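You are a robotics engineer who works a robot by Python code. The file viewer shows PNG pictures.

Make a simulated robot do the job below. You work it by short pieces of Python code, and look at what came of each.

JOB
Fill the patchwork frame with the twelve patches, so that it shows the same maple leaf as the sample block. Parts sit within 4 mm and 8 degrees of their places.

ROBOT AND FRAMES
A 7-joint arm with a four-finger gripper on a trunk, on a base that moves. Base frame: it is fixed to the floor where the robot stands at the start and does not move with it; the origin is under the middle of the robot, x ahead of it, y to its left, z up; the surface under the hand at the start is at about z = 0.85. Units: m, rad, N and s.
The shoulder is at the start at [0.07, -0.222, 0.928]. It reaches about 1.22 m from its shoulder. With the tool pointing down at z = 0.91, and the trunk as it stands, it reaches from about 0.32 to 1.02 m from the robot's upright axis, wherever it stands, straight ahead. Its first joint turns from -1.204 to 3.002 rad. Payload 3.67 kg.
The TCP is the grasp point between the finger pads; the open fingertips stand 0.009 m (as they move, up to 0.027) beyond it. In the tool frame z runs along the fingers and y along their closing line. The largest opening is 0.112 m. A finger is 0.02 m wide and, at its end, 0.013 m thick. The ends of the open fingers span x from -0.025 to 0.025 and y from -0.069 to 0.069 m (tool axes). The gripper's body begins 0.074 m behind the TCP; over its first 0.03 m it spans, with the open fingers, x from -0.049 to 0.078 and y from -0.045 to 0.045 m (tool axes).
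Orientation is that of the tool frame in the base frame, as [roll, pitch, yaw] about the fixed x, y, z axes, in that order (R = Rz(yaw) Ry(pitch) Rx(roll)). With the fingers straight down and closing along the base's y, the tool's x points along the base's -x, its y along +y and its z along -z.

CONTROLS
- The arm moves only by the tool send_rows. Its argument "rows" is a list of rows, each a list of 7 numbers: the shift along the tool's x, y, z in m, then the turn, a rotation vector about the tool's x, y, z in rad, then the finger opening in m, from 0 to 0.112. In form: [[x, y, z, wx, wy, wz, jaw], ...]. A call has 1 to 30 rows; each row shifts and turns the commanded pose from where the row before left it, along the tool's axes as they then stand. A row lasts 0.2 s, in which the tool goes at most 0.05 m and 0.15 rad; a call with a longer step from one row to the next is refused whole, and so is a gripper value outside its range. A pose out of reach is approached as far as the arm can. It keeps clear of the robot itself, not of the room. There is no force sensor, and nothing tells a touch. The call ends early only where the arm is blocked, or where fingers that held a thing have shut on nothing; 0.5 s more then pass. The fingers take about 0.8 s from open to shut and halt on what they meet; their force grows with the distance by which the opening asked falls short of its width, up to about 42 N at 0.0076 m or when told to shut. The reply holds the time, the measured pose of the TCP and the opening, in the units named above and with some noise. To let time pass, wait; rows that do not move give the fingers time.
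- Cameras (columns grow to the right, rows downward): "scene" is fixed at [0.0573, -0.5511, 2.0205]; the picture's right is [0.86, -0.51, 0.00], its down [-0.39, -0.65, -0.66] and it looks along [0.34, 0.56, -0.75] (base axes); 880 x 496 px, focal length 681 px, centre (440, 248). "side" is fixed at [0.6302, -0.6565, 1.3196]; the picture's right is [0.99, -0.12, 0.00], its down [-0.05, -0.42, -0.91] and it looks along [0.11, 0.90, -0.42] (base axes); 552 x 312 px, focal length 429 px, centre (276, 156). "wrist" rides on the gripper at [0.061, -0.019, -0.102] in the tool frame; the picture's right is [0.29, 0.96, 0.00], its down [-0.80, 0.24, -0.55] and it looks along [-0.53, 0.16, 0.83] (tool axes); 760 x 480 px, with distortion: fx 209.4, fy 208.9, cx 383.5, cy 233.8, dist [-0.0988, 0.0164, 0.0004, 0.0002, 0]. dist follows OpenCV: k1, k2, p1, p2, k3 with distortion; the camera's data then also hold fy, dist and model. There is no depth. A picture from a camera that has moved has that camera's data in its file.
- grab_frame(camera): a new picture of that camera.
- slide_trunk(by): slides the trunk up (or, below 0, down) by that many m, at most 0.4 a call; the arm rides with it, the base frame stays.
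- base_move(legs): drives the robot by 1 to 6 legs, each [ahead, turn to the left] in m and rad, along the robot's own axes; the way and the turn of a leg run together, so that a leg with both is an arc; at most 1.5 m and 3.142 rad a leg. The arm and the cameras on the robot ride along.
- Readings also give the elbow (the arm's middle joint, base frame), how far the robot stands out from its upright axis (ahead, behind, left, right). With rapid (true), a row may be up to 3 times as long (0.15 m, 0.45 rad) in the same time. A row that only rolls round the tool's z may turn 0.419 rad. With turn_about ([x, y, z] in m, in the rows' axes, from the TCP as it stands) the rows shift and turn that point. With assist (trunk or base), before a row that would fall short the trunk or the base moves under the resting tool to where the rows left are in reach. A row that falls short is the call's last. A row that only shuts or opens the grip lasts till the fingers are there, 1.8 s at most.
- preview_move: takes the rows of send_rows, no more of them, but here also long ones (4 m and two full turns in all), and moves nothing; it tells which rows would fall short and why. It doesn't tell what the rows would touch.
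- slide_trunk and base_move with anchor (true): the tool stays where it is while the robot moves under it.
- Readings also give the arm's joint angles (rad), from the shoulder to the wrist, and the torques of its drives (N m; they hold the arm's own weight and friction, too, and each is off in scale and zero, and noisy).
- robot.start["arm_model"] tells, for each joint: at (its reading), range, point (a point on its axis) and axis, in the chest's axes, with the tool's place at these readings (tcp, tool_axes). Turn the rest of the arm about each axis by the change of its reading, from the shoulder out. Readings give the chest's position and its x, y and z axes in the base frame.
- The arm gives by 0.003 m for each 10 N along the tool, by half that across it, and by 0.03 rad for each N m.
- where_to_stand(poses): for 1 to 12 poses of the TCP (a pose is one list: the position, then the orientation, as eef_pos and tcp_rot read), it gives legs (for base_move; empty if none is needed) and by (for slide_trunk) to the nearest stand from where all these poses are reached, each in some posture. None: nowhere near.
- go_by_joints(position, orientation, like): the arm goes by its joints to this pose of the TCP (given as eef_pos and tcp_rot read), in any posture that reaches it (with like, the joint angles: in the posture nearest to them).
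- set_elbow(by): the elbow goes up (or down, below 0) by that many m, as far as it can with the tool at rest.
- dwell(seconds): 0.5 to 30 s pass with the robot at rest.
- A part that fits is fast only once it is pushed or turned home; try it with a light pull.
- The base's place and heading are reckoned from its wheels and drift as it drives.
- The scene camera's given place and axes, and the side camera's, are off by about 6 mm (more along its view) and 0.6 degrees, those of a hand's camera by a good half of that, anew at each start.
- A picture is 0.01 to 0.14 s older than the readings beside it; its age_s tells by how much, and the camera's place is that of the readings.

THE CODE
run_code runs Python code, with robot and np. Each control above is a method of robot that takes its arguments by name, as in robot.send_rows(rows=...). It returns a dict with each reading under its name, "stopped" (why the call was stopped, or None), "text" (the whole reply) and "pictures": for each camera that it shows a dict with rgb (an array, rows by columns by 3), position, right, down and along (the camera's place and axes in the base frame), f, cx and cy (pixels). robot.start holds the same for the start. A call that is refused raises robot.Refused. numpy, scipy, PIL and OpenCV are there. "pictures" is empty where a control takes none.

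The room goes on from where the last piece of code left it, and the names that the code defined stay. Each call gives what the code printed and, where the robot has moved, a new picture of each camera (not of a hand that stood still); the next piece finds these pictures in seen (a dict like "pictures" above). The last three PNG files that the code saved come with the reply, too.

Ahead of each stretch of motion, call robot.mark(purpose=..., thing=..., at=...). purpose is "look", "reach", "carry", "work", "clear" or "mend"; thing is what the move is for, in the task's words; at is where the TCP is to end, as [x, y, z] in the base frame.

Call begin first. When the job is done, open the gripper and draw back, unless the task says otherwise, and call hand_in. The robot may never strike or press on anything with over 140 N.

Request:
begin()

```text
The code runs in /workdir/runs/start0.
time_s: 0.0
eef_pos: [0.3927, 0.3962, 1.1975]
tcp_rot: [3.14, 0.0, 3.138]
grip_width: 0.112
joint angles: [2.257, -0.269, 1.946, 1.253, 2.175, 1.888, -1.393]
joint torques: [29.35, 20.26, 14.27, -9.27, 0.05, 0.12, -0.01]
elbow: [0.4419, -0.0491, 1.2529]
trunk travel left (down, up): [-0.376, 0.464]
robot x, y, heading: [0.0055, -0.0031, 0.003]
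stands out: [0.537, 0.28, 0.475, 0.304]
chest position: [0.0002, -0.0005, 0.9268]
chest axes: [[1.0, 0.0, -0.0001], [0.0, 1.0, 0.0], [0.0001, 0.0, 1.0]]
at 0 s; pictures: scene, wrist, side
```

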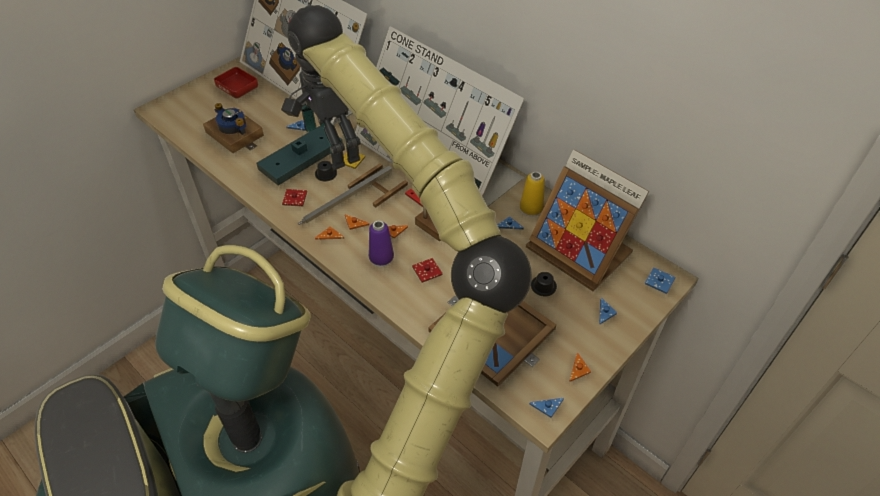

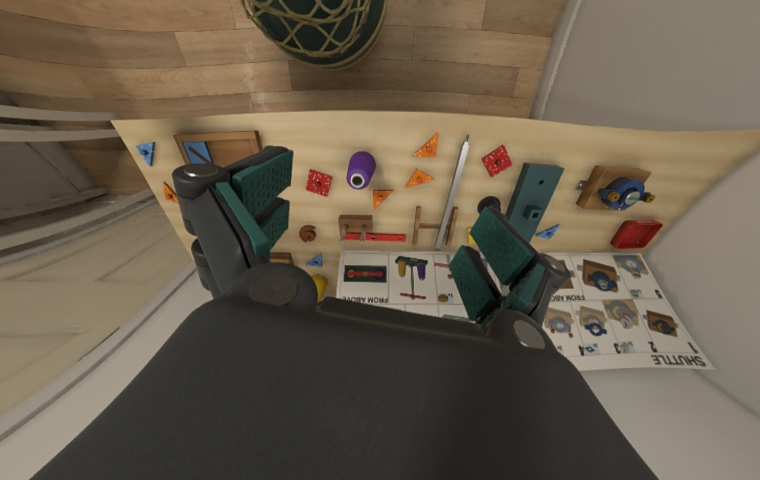

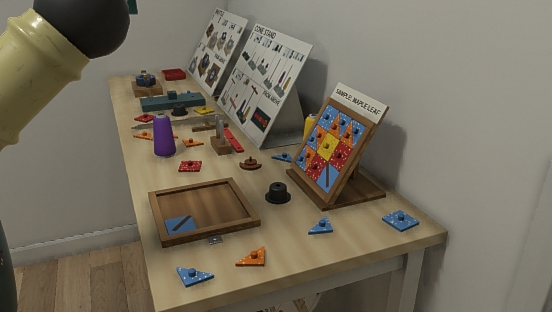

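```python
from PIL import Image
import cv2
print(robot.start.keys())
for k,v in robot.start.items():
    if k!='pictures': print(k, v)
P=robot.start['pictures']
for c in P:
    print(c,{k:v for k,v in P[c].items() if k!='rgb'})
def crop(pic,box,s,name):
    im=Image.fromarray(pic['rgb']).crop(box)
    im=im.resize((int(im.width*s),int(im.height*s)),Image.BICUBIC); im.save(name)
crop(P['scene'],(500,130,680,310),6,'a.png')
crop(P['side'],(260,70,400,220),7,'b.png')
crop(P['scene'],(200,60,520,320),4,'c.png')
```

```text
dict_keys(['stopped', 'text', 'time_s', 'eef_pos', 'tcp_rot', 'grip_width', 'joint angles', 'joint torques', 'elbow', 'trunk travel left (down, up)', 'robot x, y, heading', 'stands out', 'chest position', 'chest axes', 'pictures', 'arm_model'])
stopped None
text time_s: 0.0
eef_pos: [0.3927, 0.3962, 1.1975]
tcp_rot: [3.14, 0.0, 3.138]
grip_width: 0.112
joint angles: [2.257, -0.269, 1.946, 1.253, 2.175, 1.888, -1.393]
joint torques: [29.35, 20.26, 14.27, -9.27, 0.05, 0.12, -0.01]
elbow: [0.4419, -0.0491, 1.2529]
trunk travel left (down, up): [-0.376, 0.464]
robot x, y, heading: [0.0055, -0.0031, 0.003]
stands out: [0.537, 0.28, 0.475, 0.304]
chest position: [0.0002, -0.0005, 0.9268]
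chest axes: [[1.0, 0.0, -0.0001], [0.0, 1.0, 0.0], [0.0001, 0.0, 1.0]]
time_s 0.0
eef_pos [0.3927, 0.3962, 1.1975]
tcp_rot [3.14, 0.0, 3.138]
grip_width 0.112
joint angles [2.257, -0.269, 1.946, 1.253, 2.175, 1.888, -1.393]
joint torques [29.35, 20.26, 14.27, -9.27, 0.05, 0.12, -0.01]
elbow [0.4419, -0.0491, 1.2529]
trunk travel left (down, up) [-0.376, 0.464]
robot x, y, heading [0.0055, -0.0031, 0.003]
stands out [0.537, 0.28, 0.475, 0.304]
chest position [0.0002, -0.0005, 0.9268]
chest axes [[1.0, 0.0, -0.0001], [0.0, 1.0, 0.0], [0.0001, 0.0, 1.0]]
arm_model {'at': [2.25671, -0.26791, 1.94604, 1.25262, 2.17503, 1.88792, -1.39207], 'range': [[-1.15192, 2.96706], [-0.40143, 2.56563], [-2.56563, 2.56563], [0.03491, 2.51327], [-2.86234, 2.86234], [-2.00713, 2.00713], [-3.00197, 3.00197]], 'point': [[0.0699, -0.1362, 0.0001], [0.0699, -0.2215, 0.0001], [0.1863, -0.1802, 0.0954], [0.4424, -0.0511, 0.3224], [0.4473, 0.0915, 0.3901], [0.3924, 0.3967, 0.4921], [0.3925, 0.3967, 0.4371]], 'axis': [[0.0, -1.0, 0.0], [0.6335, 0.0, -0.7737], [0.7461, 0.2647, 0.6109], [-0.5144, -0.3534, 0.7814], [-0.1681, 0.935, 0.3122], [-0.9843, -0.1767, -0.0008], [0.0007, 0.0006, -1.0]], 'slides': [False, False, False, False, False, False, False], 'tcp': [0.3926, 0.3968, 0.2706], 'tool_axes': [[-1.0, 0.001, -0.0007], [0.001, 1.0, 0.0006], [0.0007, 0.0006, -1.0]]}
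scene {'position': array([ 0.0573, -0.5511,  2.0205]), 'right': array([ 0.8579, -0.5138,  0.    ]), 'down': array([-0.3875, -0.6469, -0.6568]), 'along': array([ 0.3375,  0.5635, -0.7541]), 'f': 681.4, 'cx': 440.0, 'cy': 248.0, 'age_s': 0.108}
wrist {'position': array([0.3304, 0.379 , 1.2997]), 'right': array([-0.2873,  0.9579,  0.0016]), 'down': array([0.7982, 0.2384, 0.5532]), 'along': array([ 0.5295,  0.1602, -0.833 ]), 'f': 209.4, 'cx': 383.5, 'cy': 233.8, 'fy': 208.9, 'dist': array([-0.0988,  0.0164,  0.0004,  0.0002,  0.    ]), 'model': 'radial', 'age_s': 0.108}
side {'position': array([ 0.6302, -0.6565,  1.3196]), 'right': array([ 0.9928, -0.1195,  0.    ]), 'down': array([-0.0504, -0.4188, -0.9067]), 'along': array([ 0.1084,  0.9002, -0.4218]), 'f': 428.6, 'cx': 276.0, 'cy': 156.0, 'age_s': 0.076}
at 0 s; pictures: a.png, b.png, c.png
```

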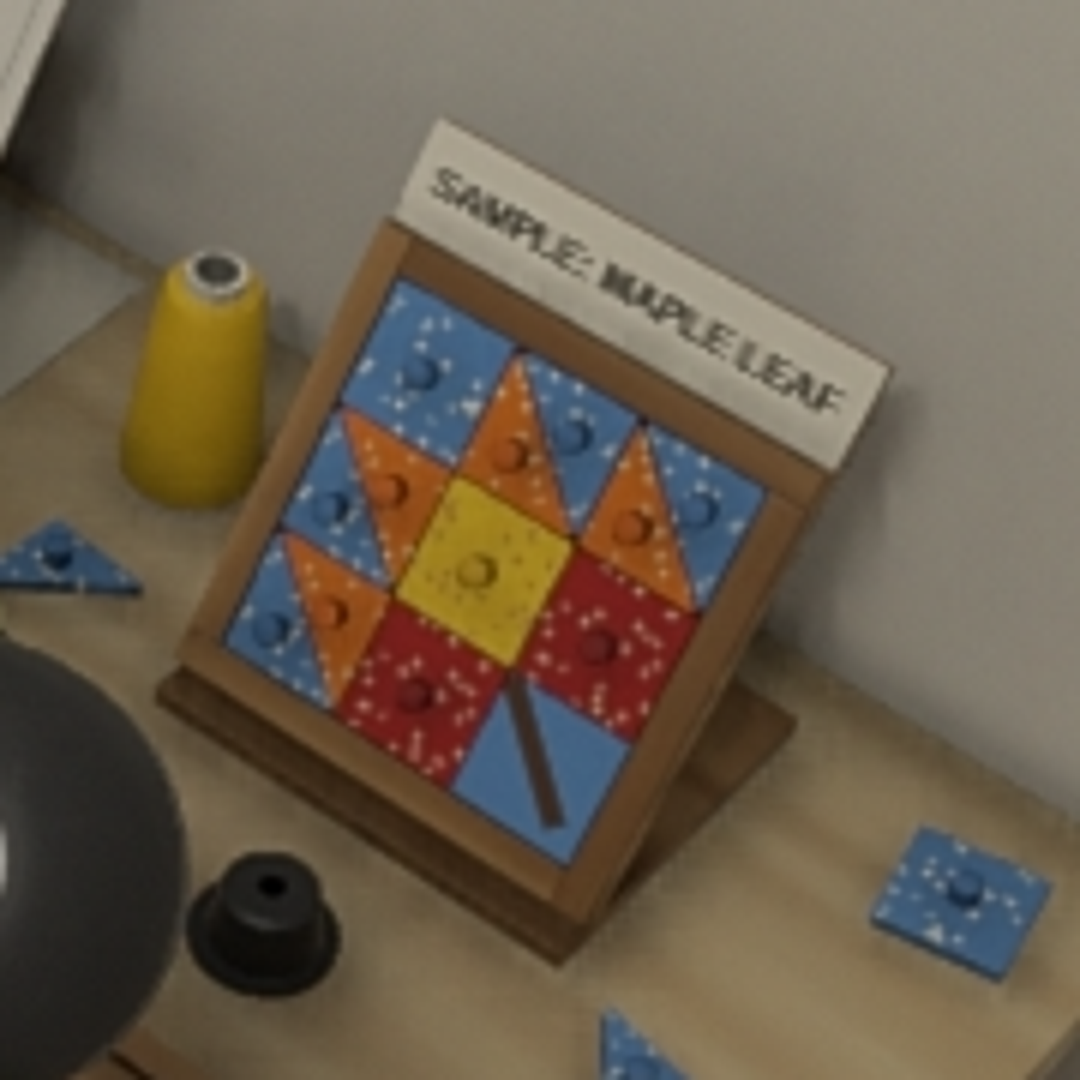

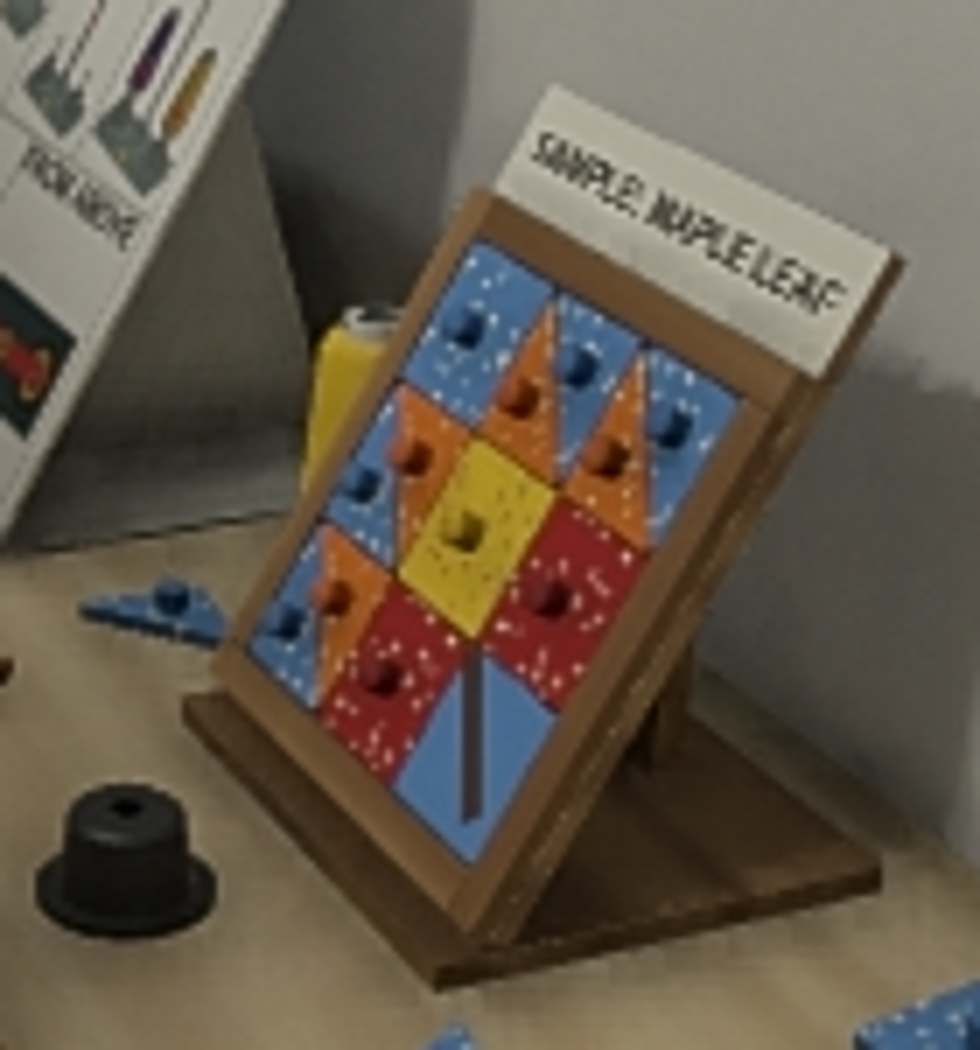

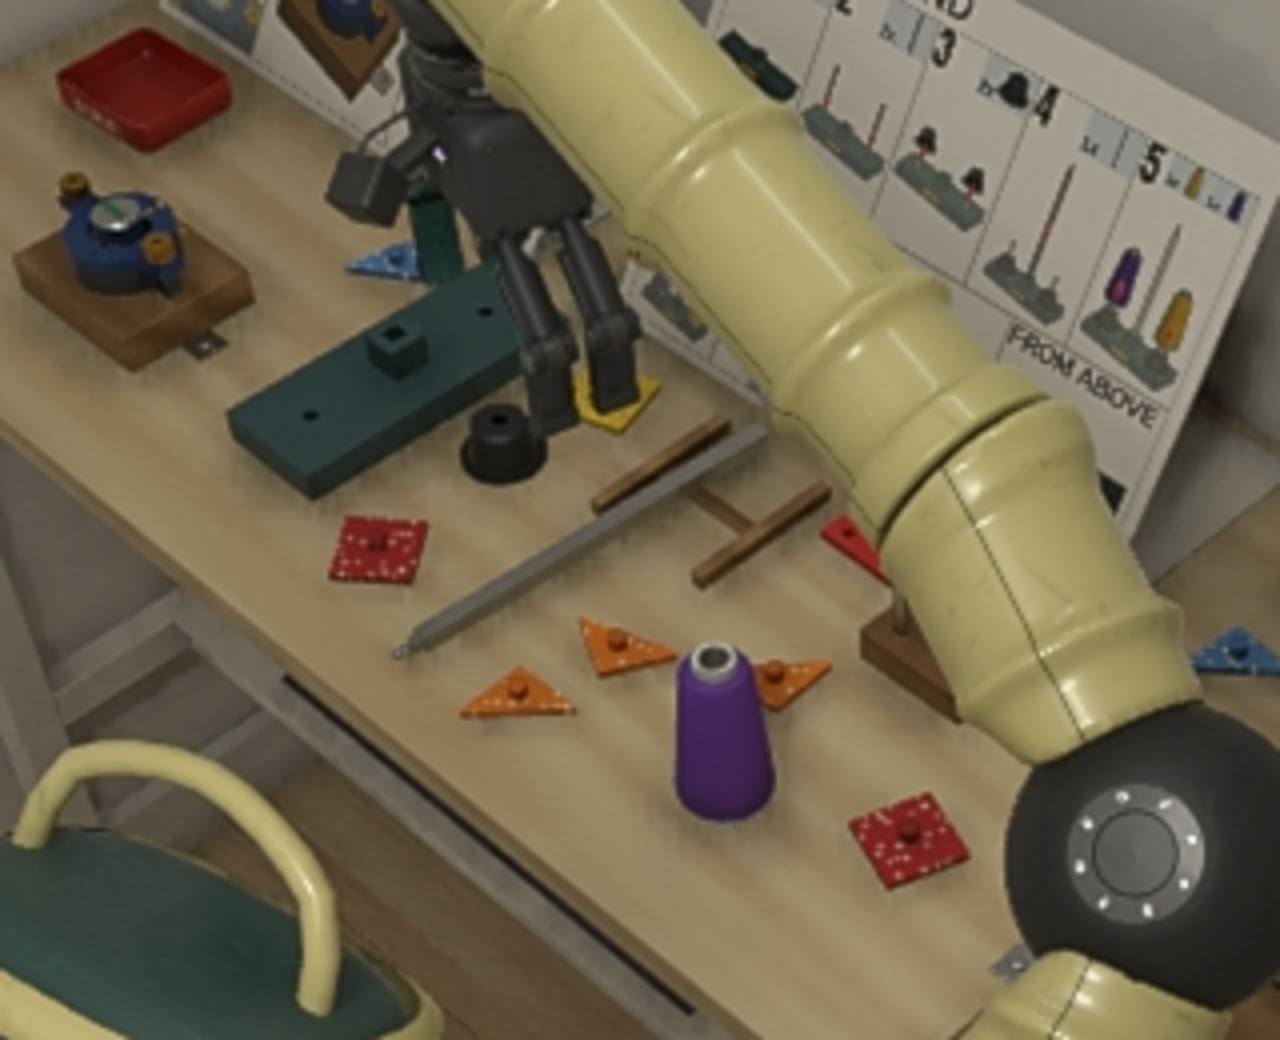

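```python
from scipy.spatial.transform import Rotation as Rot
def grab(cam,n=1):
    acc=None
    for i in range(n):
        r=robot.grab_frame(camera=cam); p=r['pictures'][cam]
        acc=p['rgb'].astype(float) if acc is None else acc+p['rgb']
    p=dict(p); p['rgb']=np.clip(acc/n+0.5,0,255).astype(np.uint8); p['reading']={k:v for k,v in r.items() if k!='pictures'}
    return p
def proj(p,X):
    X=np.asarray(X,float); d=X-np.asarray(p['position'])
    z=d@np.asarray(p['along']); x=d@np.asarray(p['right'])/z; y=d@np.asarray(p['down'])/z
    if 'dist' in p:
        k1,k2,p1,p2,k3=p['dist']; r2=x*x+y*y; g=1+k1*r2+k2*r2*r2+k3*r2**3
        x,y=x*g+2*p1*x*y+p2*(r2+2*x*x), y*g+p1*(r2+2*y*y)+2*p2*x*y
    return np.stack([p['cx']+p['f']*x,p['cy']+p.get('fy',p['f'])*y],-1)
def ray(p,uv):
    uv=np.asarray(uv,float)
    xd=(uv[...,0]-p['cx'])/p['f']; yd=(uv[...,1]-p['cy'])/p.get('fy',p['f'])
    x,y=xd.copy(),yd.copy()
    if 'dist' in p:
        k1,k2,p1,p2,k3=p['dist']
        for i in range(60):
            r2=x*x+y*y; g=1+k1*r2+k2*r2*r2+k3*r2**3
            x,y=(xd-(2*p1*x*y+p2*(r2+2*x*x)))/g,(yd-(p1*(r2+2*y*y)+2*p2*x*y))/g
    d=x[...,None]*np.asarray(p['right'])+y[...,None]*np.asarray(p['down'])+np.asarray(p['along'])
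    return d/np.linalg.norm(d,axis=-1,keepdims=True)
def onz(p,uv,z):
    d=ray(p,uv); o=np.asarray(p['position']); t=(z-o[2])/d[...,2]
    return o+t[...,None]*d
def ortho(p,xr,yr,z,res,name=None,grid=0.05):
    # picture up = +x, picture right = -y
    xs=np.arange(xr[1],xr[0],-res); ys=np.arange(yr[1],yr[0],-res)
    X,Y=np.meshgrid(xs,ys,indexing='ij')
    uv=proj(p,np.stack([X,Y,np.full_like(X,z)],-1)).astype(np.float32)
    im=cv2.remap(p['rgb'],uv[...,0],uv[...,1],cv2.INTER_CUBIC)
    if grid:
        im=im.copy()
        for gx in np.arange(np.ceil(xr[0]/grid)*grid,xr[1],grid):
            r=int(round((xr[1]-gx)/res)); cv2.line(im,(0,r),(12,r),(255,255,255),1); cv2.putText(im,'%.2f'%gx,(14,r+4),0,0.4,(255,255,255),1)
        for gy in np.arange(np.ceil(yr[0]/grid)*grid,yr[1],grid):
            c=int(round((yr[1]-gy)/res)); cv2.line(im,(c,0),(c,12),(255,255,255),1); cv2.putText(im,'%.2f'%gy,(c-15,24),0,0.4,(255,255,255),1)
    if name: Image.fromarray(im).save(name)
    return im
S0=grab('scene',8); D0=grab('side',8); W0=grab('wrist',8)
print(S0['reading'])
ortho(S0,(0.3,1.1),(-0.4,1.2),0.85,0.001,'a.png',0.1)
ortho(D0,(0.3,1.1),(-0.4,1.2),0.85,0.001,'b.png',0.1)
ortho(W0,(0.3,1.1),(-0.4,1.2),0.85,0.001,'c.png',0.1)
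```

```text
{'stopped': None, 'text': 'taken', 'taken': ''}
at 0 s; pictures: a.png, b.png, c.png
```

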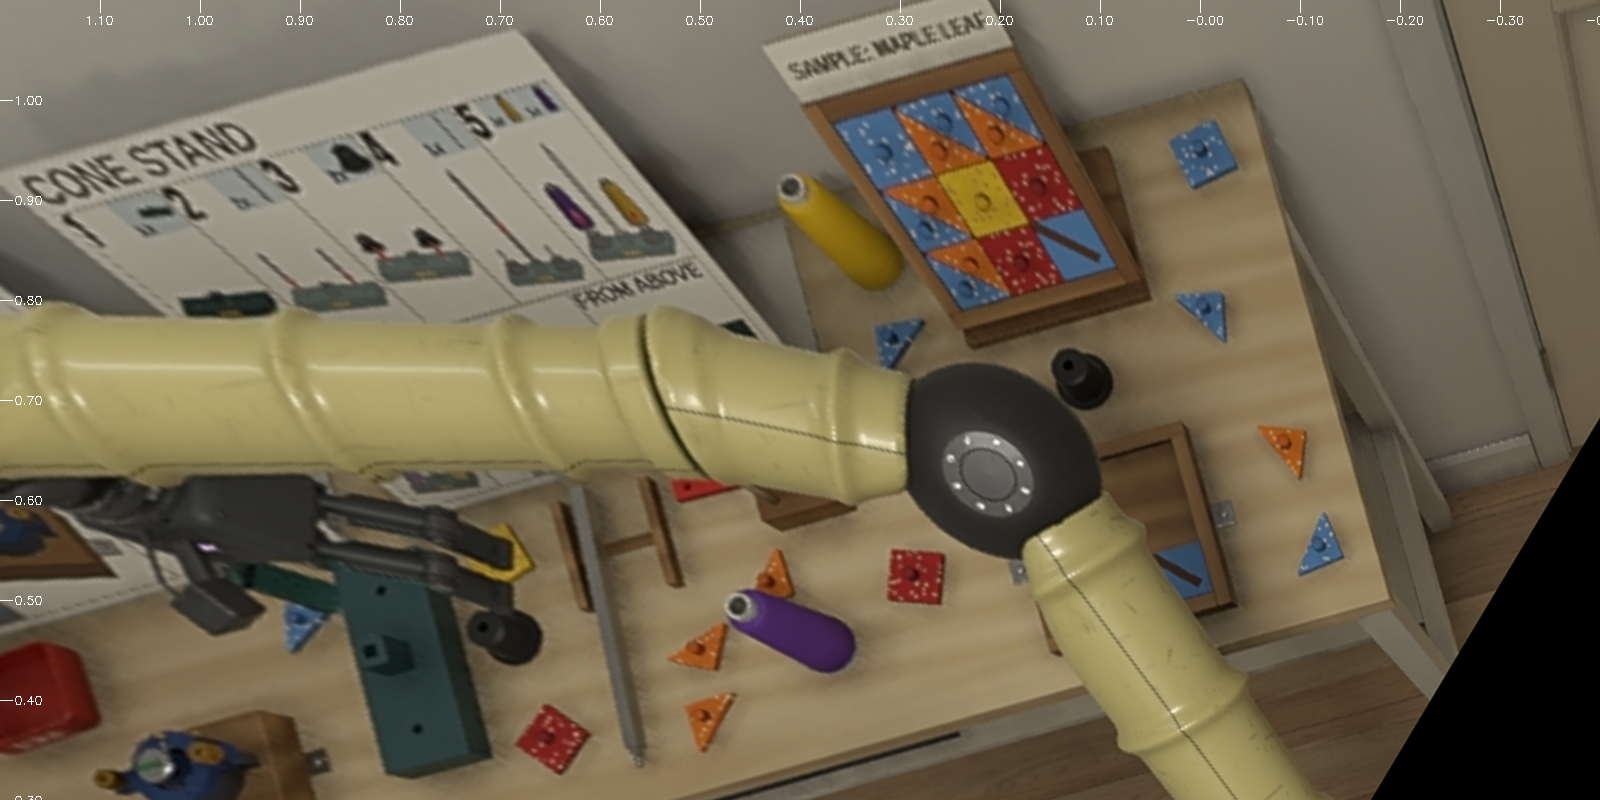

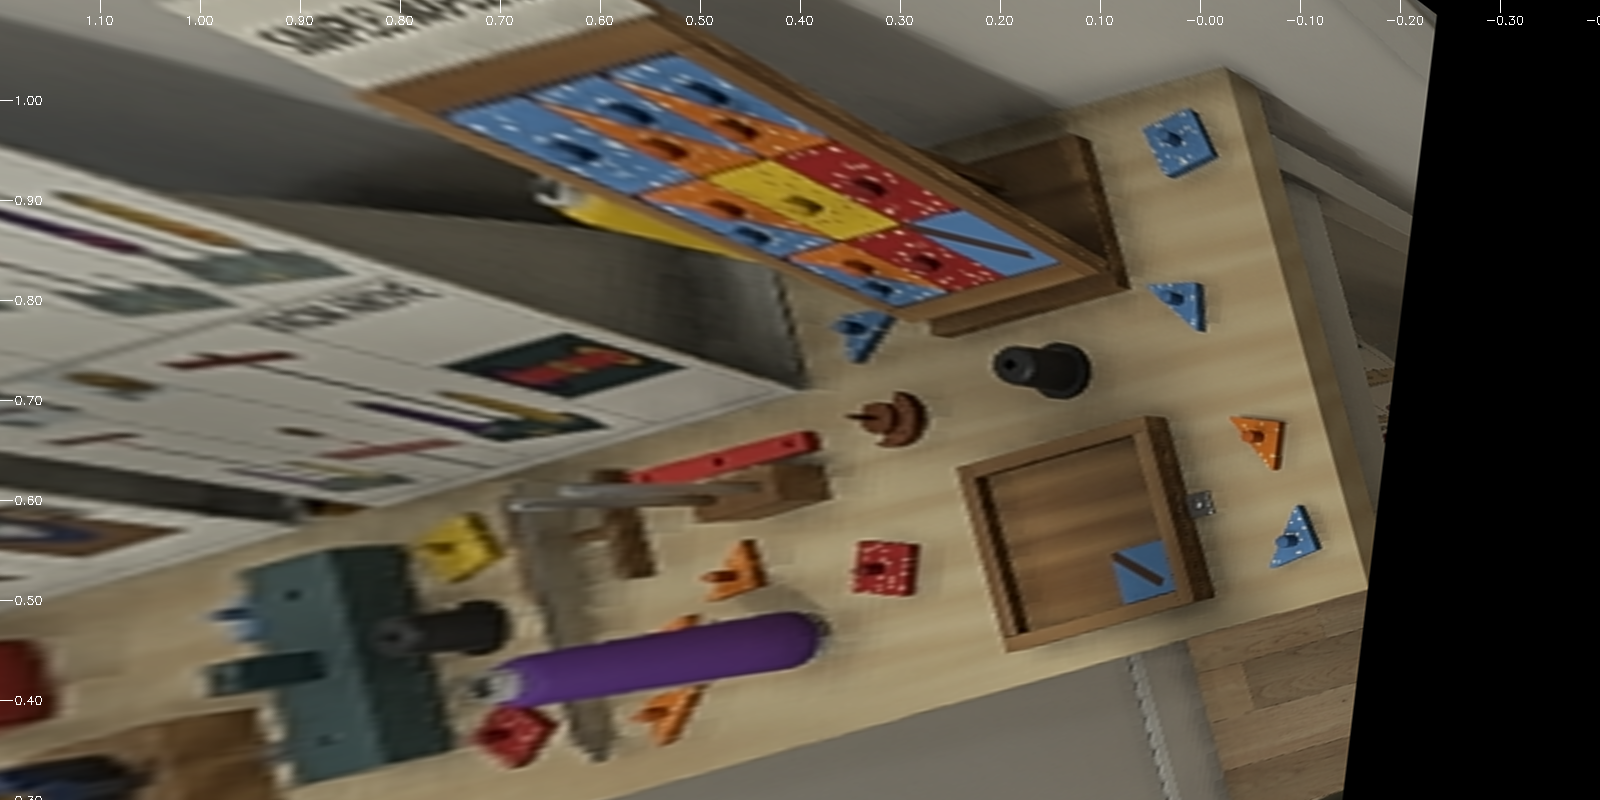

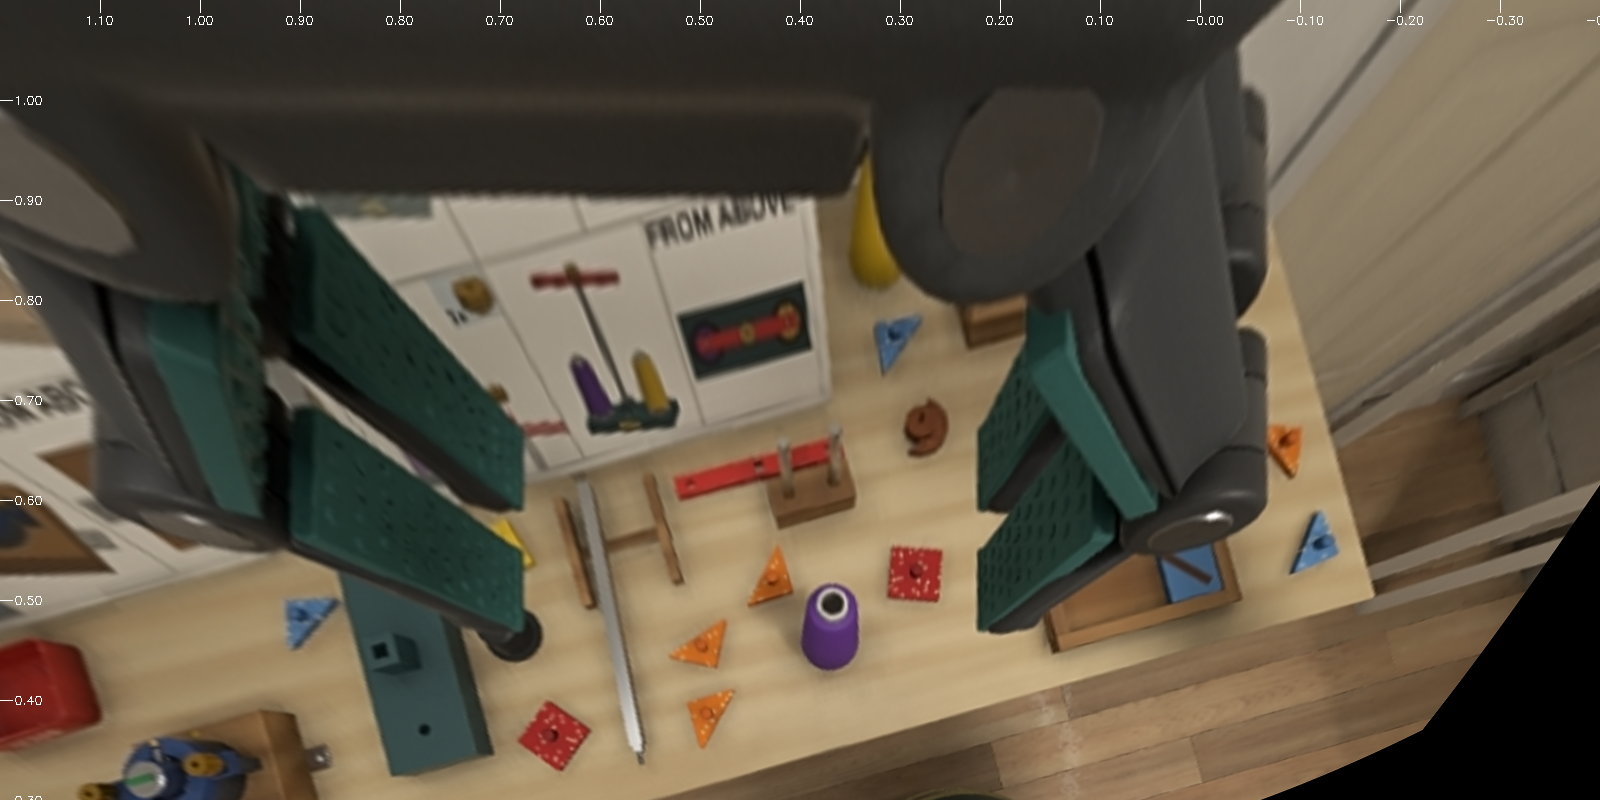

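```python
crop(W0,(160,120,580,360),3.5,'a.png')
crop(D0,(130,160,440,300),5,'b.png')
crop(S0,(420,250,700,440),5,'c.png')
```

```text
at 0 s; pictures: a.png, b.png, c.png
```

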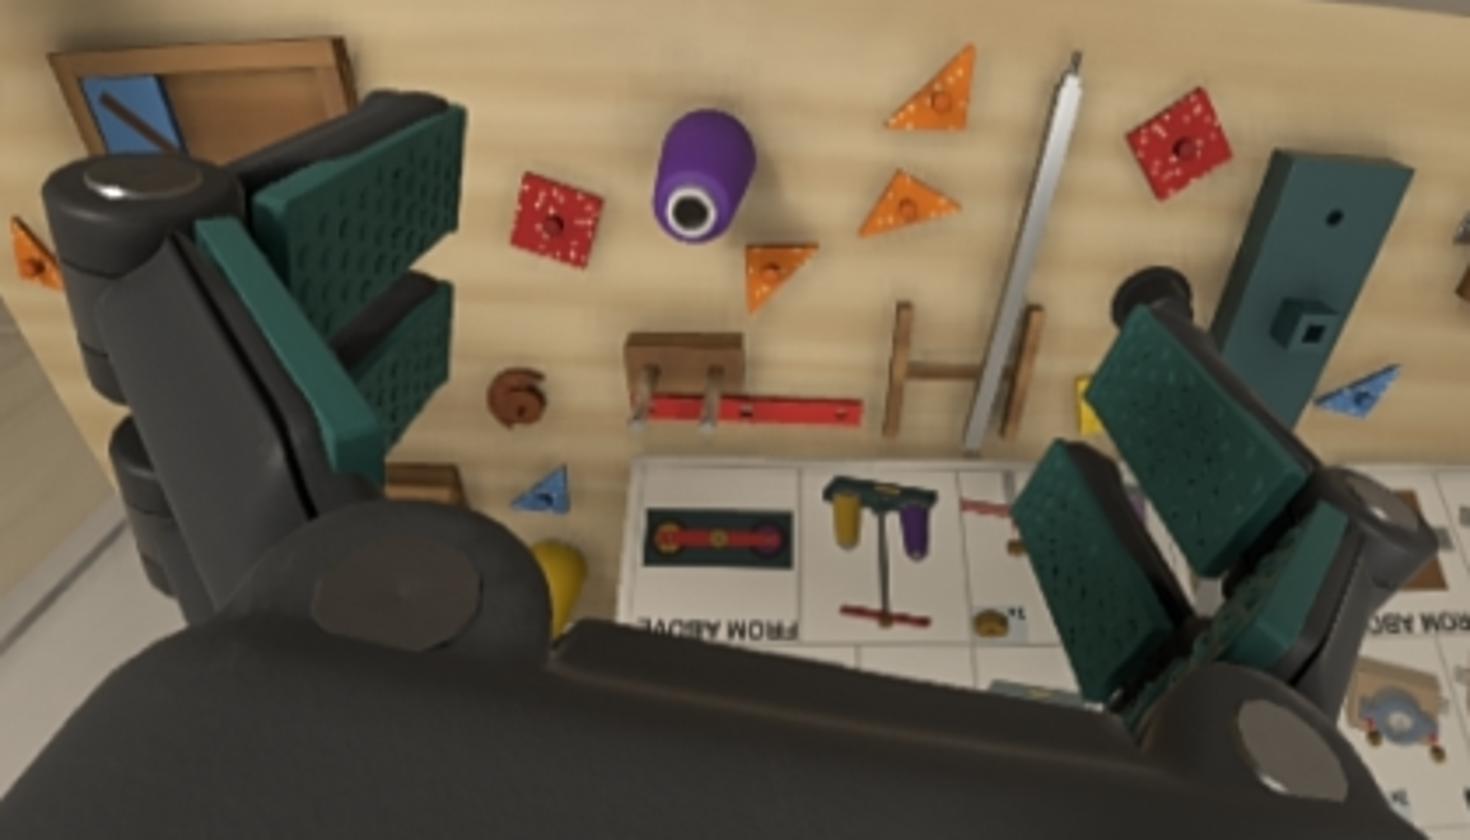

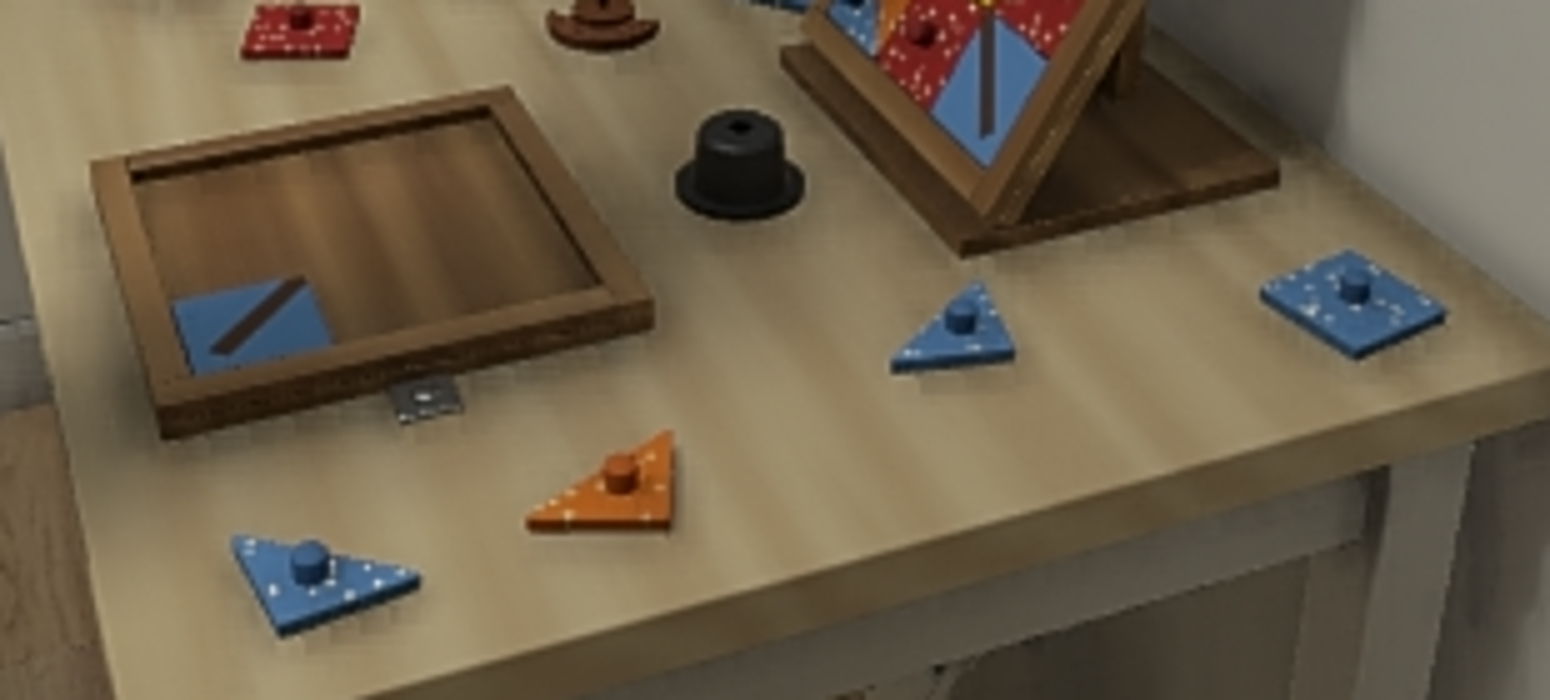

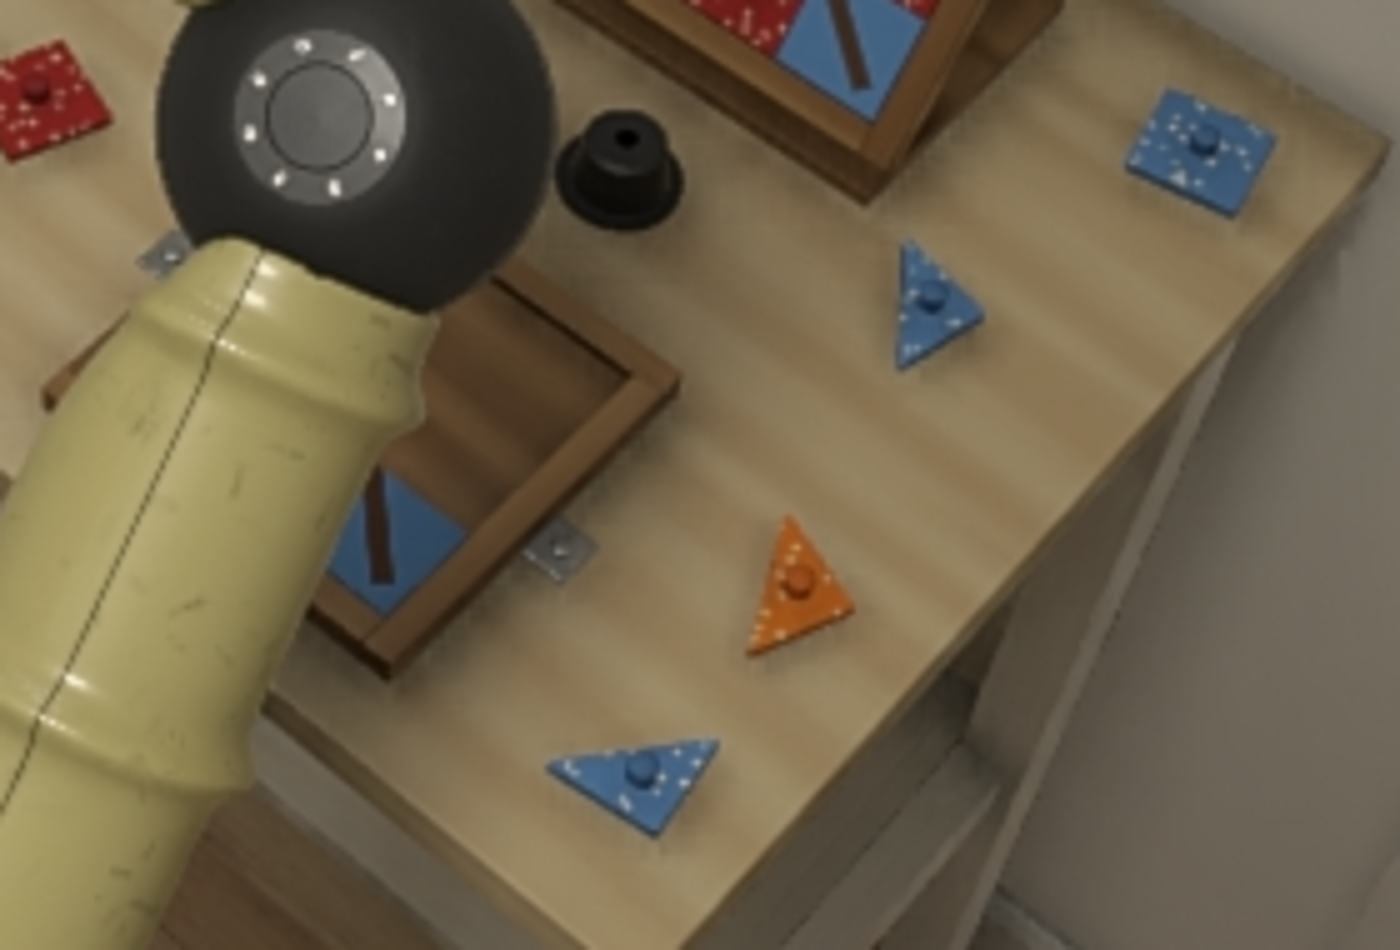

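```python
def gridcrop(pic,box,s,name=None,step=10,gain=1.0,gamma=1.0):
    x0,y0,x1,y1=box
    a=pic['rgb'][y0:y1,x0:x1].astype(float)/255
    a=np.clip((a*gain)**gamma*255,0,255).astype(np.uint8)
    im=cv2.resize(a,None,fx=s,fy=s,interpolation=cv2.INTER_CUBIC)
    for x in range((x0//step+1)*step,x1,step):
        c=int((x-x0+0.5)*s); cv2.line(im,(c,0),(c,8),(255,255,255),1); cv2.putText(im,str(x),(c-12,20),0,0.4,(255,255,255),1)
        for y in range((y0//step+1)*step,y1,step):
            r=int((y-y0+0.5)*s); cv2.circle(im,(c,r),1,(255,255,255),-1)
    for y in range((y0//step+1)*step,y1,step):
        r=int((y-y0+0.5)*s); cv2.line(im,(0,r),(8,r),(255,255,255),1); cv2.putText(im,str(y),(10,r+4),0,0.4,(255,255,255),1)
    if name: Image.fromarray(im).save(name)
    return im
gridcrop(W0,(210,130,320,270),8,'a.png',gamma=0.7)
gridcrop(W0,(440,195,560,335),8,'b.png',gamma=0.7)
print(onz(W0,[315,68],0.0),onz(W0,[315,68],0.3),onz(W0,[250,10],0.2),onz(W0,[385,10],0.2))
pcs=dict(BS=(0.946,-0.003),B1=(0.793,-0.008),O1=(0.657,-0.088),B2=(0.552,-0.122),B3=(0.762,0.305),R1=(0.525,0.285),O2=(0.52,0.427),O3=(0.452,0.497),O4=(0.386,0.49),R2=(0.364,0.646),Y=(0.55,0.70),B4=(0.485,0.895))
poses=[[*v,0.885,np.pi,0,np.pi] for v in pcs.values()]
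print(robot.where_to_stand(poses=poses)['text'])
for k,p in zip(pcs,poses): print(k,robot.where_to_stand(poses=[p])['text'])
```

```text
[ 0.27756626 -0.00122863  0.        ] [0.28976148 0.08653669 0.3       ] [ 0.15042571 -0.23057463  0.2       ] [0.01219177 0.29137762 0.2       ]
legs: [[0.0, 1.374], [0.3824, 0.0], [0.0, -1.112]]
by: 0.0
BS legs: [[0.15, 0.0]]
by: 0.0
B1 legs: []
by: 0.0
O1 legs: []
by: 0.0
B2 legs: []
by: 0.0
B3 legs: [[0.0, 0.785], [0.1061, 0.0], [0.0, -0.785]]
by: 0.0
R1 legs: []
by: 0.0
O2 legs: []
by: 0.0
O3 legs: [[0.0, -1.571], [-0.075, 0.0], [0.0, 1.571]]
by: 0.0
O4 legs: [[0.0, -1.571], [-0.075, 0.0], [0.0, 1.571]]
by: 0.0
R2 legs: [[0.0, -1.571], [-0.225, 0.0], [0.0, 1.571]]
by: 0.0
Y legs: [[0.0, 1.326], [0.3092, 0.0], [0.0, -1.326]]
by: 0.0
B4 legs: [[0.0, 1.405], [0.4562, 0.0], [0.0, -1.405]]
by: 0.0
at 0 s; pictures: scene, wrist, side, a.png, b.png
```

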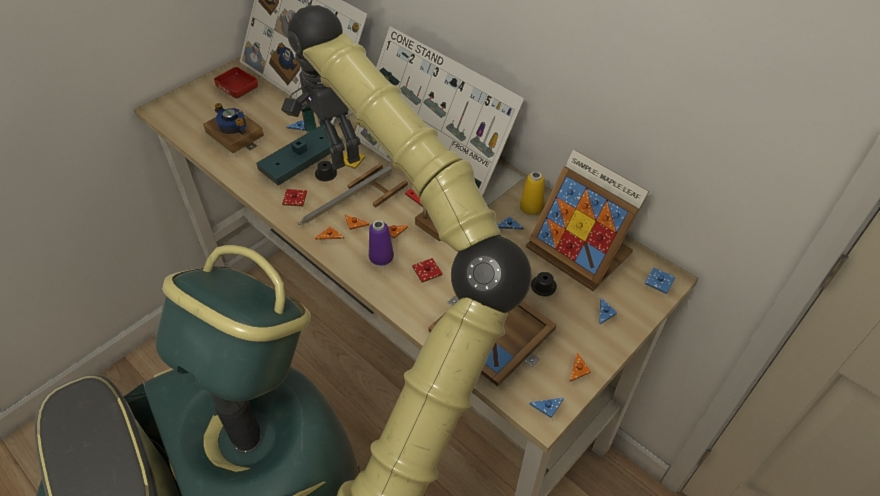

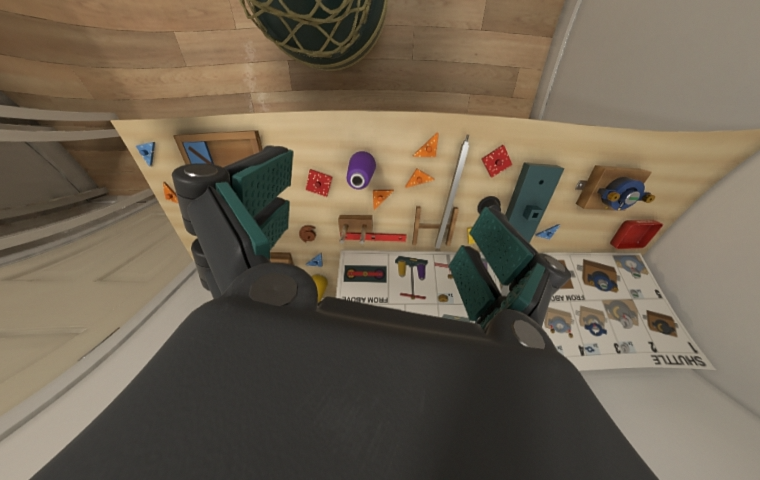

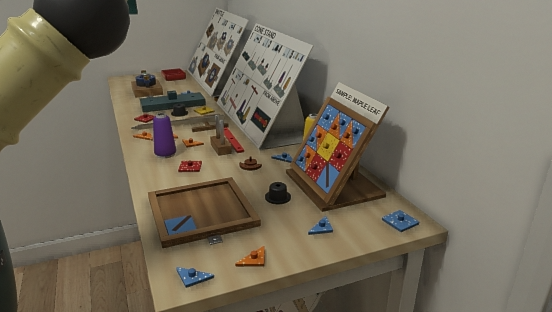

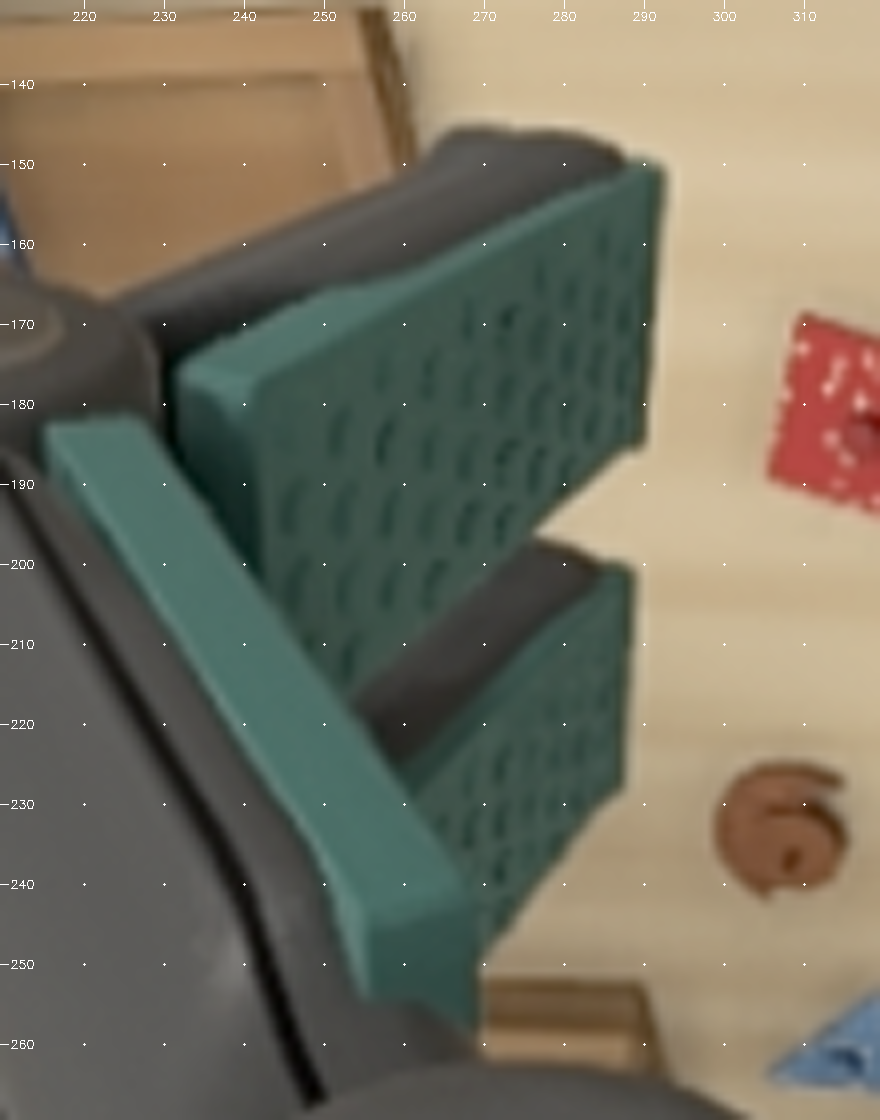

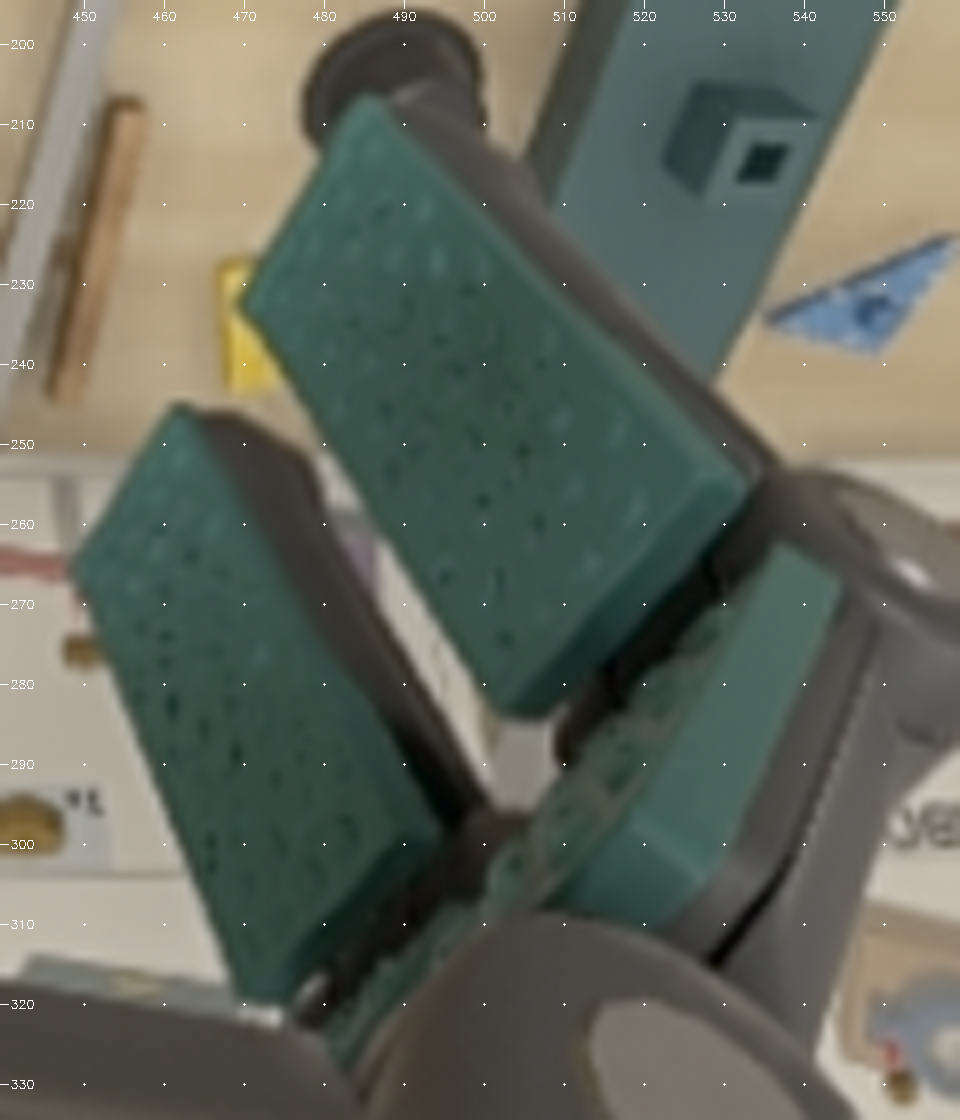

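```python
st=robot.start
def Rof(r): return Rot.from_euler('xyz',r['tcp_rot']).as_matrix()
R0=Rof(st); p0=np.array(st['eef_pos'])
CT=dict(W0); 
for k in ('right','down','along'): CT[k]=R0.T@W0[k]
CT['position']=R0.T@(W0['position']-p0)
print({k:CT[k] for k in ('position','right','down','along')})
def ony(p,uv,y):
    d=ray(p,uv); o=p['position']; t=(y-o[1])/d[...,1]; return o+t[...,None]*d
L=np.array([[292.5,150.5],[290,185],[288.7,201],[287.3,228],[242,177.5]]); Rr=np.array([[485,206],[469.3,232],[461.5,245],[448.3,265.5],[528.5,253.5],[502,283.5],[469.5,319.5]])
np.set_printoptions(precision=4,suppress=True,linewidth=150)
print(ony(CT,L,-0.056)); print(ony(CT,Rr,0.056))
print(onz(CT,L,0.009)); print(onz(CT,Rr,0.009))
def Rdown(psi):  # psi: direction (deg, base) in which the tool's x (camera side) points
    return Rot.from_euler('xyz',[np.pi,0,np.radians(psi)]).as_matrix()
def rows_between(poses,jaw):
    rows=[]
    for (p,R),(q,Q) in zip(poses[:-1],poses[1:]):
        rows.append([*(R.T@(np.array(q)-p)),*Rot.from_matrix(R.T@Q).as_rotvec(),jaw])
    return [[float(v) for v in r] for r in rows]
for k,v in pcs.items():
    r=robot.preview_move(rows=rows_between([(p0,R0),(np.array([*v,1.0]),Rdown(180)),(np.array([*v,0.885]),Rdown(180))],0.112))
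    print(k,r['text'])
```

```text
{'position': array([ 0.0622378 , -0.01726092, -0.10222762]), 'right': array([ 2.90739541e-01,  9.56862986e-01, -7.60494717e-05]), 'down': array([-0.79733836,  0.24214686, -0.55281505]), 'along': array([-0.52892104,  0.16077439,  0.83325711])}
[[ 0.0277 -0.056   0.0088]
 [ 0.0079 -0.056   0.0092]
 [-0.0022 -0.056   0.0088]
 [-0.0221 -0.056   0.0092]
 [ 0.0289 -0.056  -0.0373]]
[[ 0.0288  0.056   0.0081]
 [ 0.0095  0.056   0.008 ]
 [-0.001   0.056   0.0077]
 [-0.0203  0.056   0.008 ]
 [ 0.0293  0.056  -0.0375]
 [ 0.0103  0.056  -0.037 ]
 [-0.0191  0.056  -0.0367]]
[[ 0.0276 -0.0561  0.009 ]
 [ 0.008  -0.0559  0.009 ]
 [-0.0023 -0.0561  0.009 ]
 [-0.022  -0.0559  0.009 ]
 [ 0.0051 -0.0836  0.009 ]]
[[ 0.0285  0.0566  0.009 ]
 [ 0.0091  0.0567  0.009 ]
 [-0.0018  0.0569  0.009 ]
 [-0.021   0.0567  0.009 ]
 [ 0.0056  0.1086  0.009 ]
 [-0.0264  0.1077  0.009 ]
 [-0.0759  0.1071  0.009 ]]
BS every row is in reach
B1 every row is in reach
O1 every row is in reach
B2 every row is in reach
B3 every row is in reach
R1 every row is in reach
O2 every row is in reach
O3 would fall short: row 1, 2 (row 1: the arm would meet the robot's body; short by 0.115 m and 0.0 rad; no clear posture reaches the last pose from here; it does with the tool turned by [0.192, 0.192, 0.0] rad about the base axes; with assist the robot looks for a place from which the rows are in reach)
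O4 would fall short: row 1, 2 (row 1: the arm would meet the robot's body; short by 0.101 m and 0.0 rad; no clear posture reaches the last pose from here; it does with the tool turned by [0.192, 0.192, 0.0] rad about the base axes; with assist the robot looks for a place from which the rows are in reach)
R2 would fall short: row 1, 2 (row 1: the arm would meet the robot's body; short by 0.277 m and 0.0 rad; no clear posture reaches the last pose from here; with assist the robot looks for a place from which the rows are in reach)
Y would fall short: row 1, 2 (row 1: the arm would meet the robot's body; short by 0.352 m and 0.0 rad; no clear posture reaches the last pose from here; with assist the robot looks for a place from which the rows are in reach)
B4 would fall short: row 1, 2 (row 1: the arm would meet the robot's body; short by 0.512 m and 0.0 rad; no clear posture reaches the last pose from here; with assist the robot looks for a place from which the rows are in reach)
at 0 s; pictures: scene, wrist, side
```

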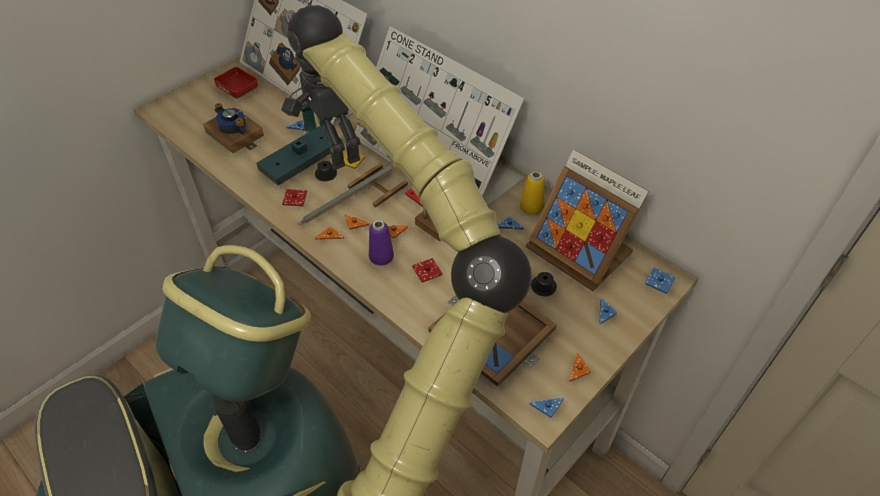

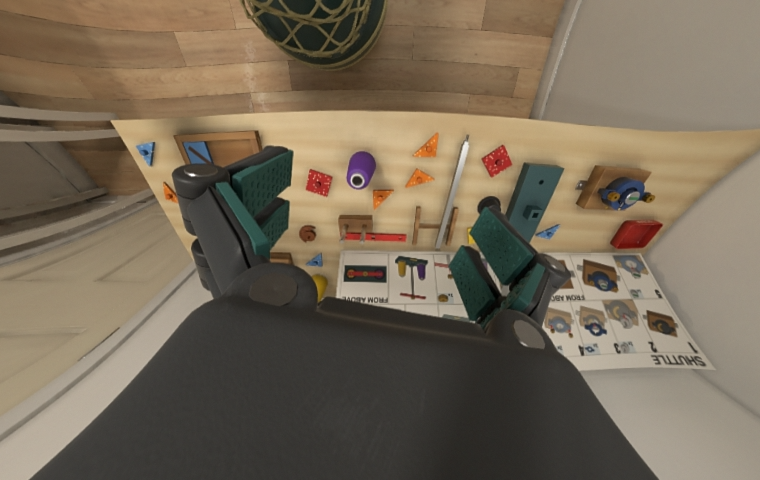

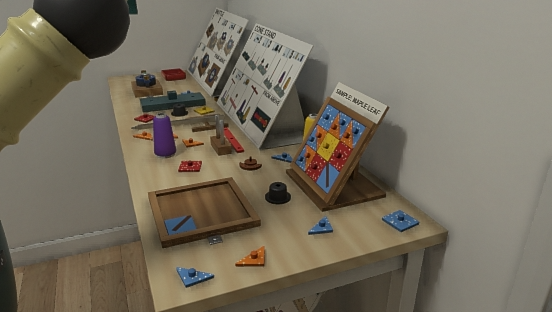

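```python
gridcrop(D0,(140,165,290,295),9,'a.png',gamma=0.75)
gridcrop(W0,(295,120,525,220),6,'b.png')
gridcrop(S0,(525,165,640,290),10,'c.png',gamma=0.75)
```

```text
at 0 s; pictures: a.png, b.png, c.png
```

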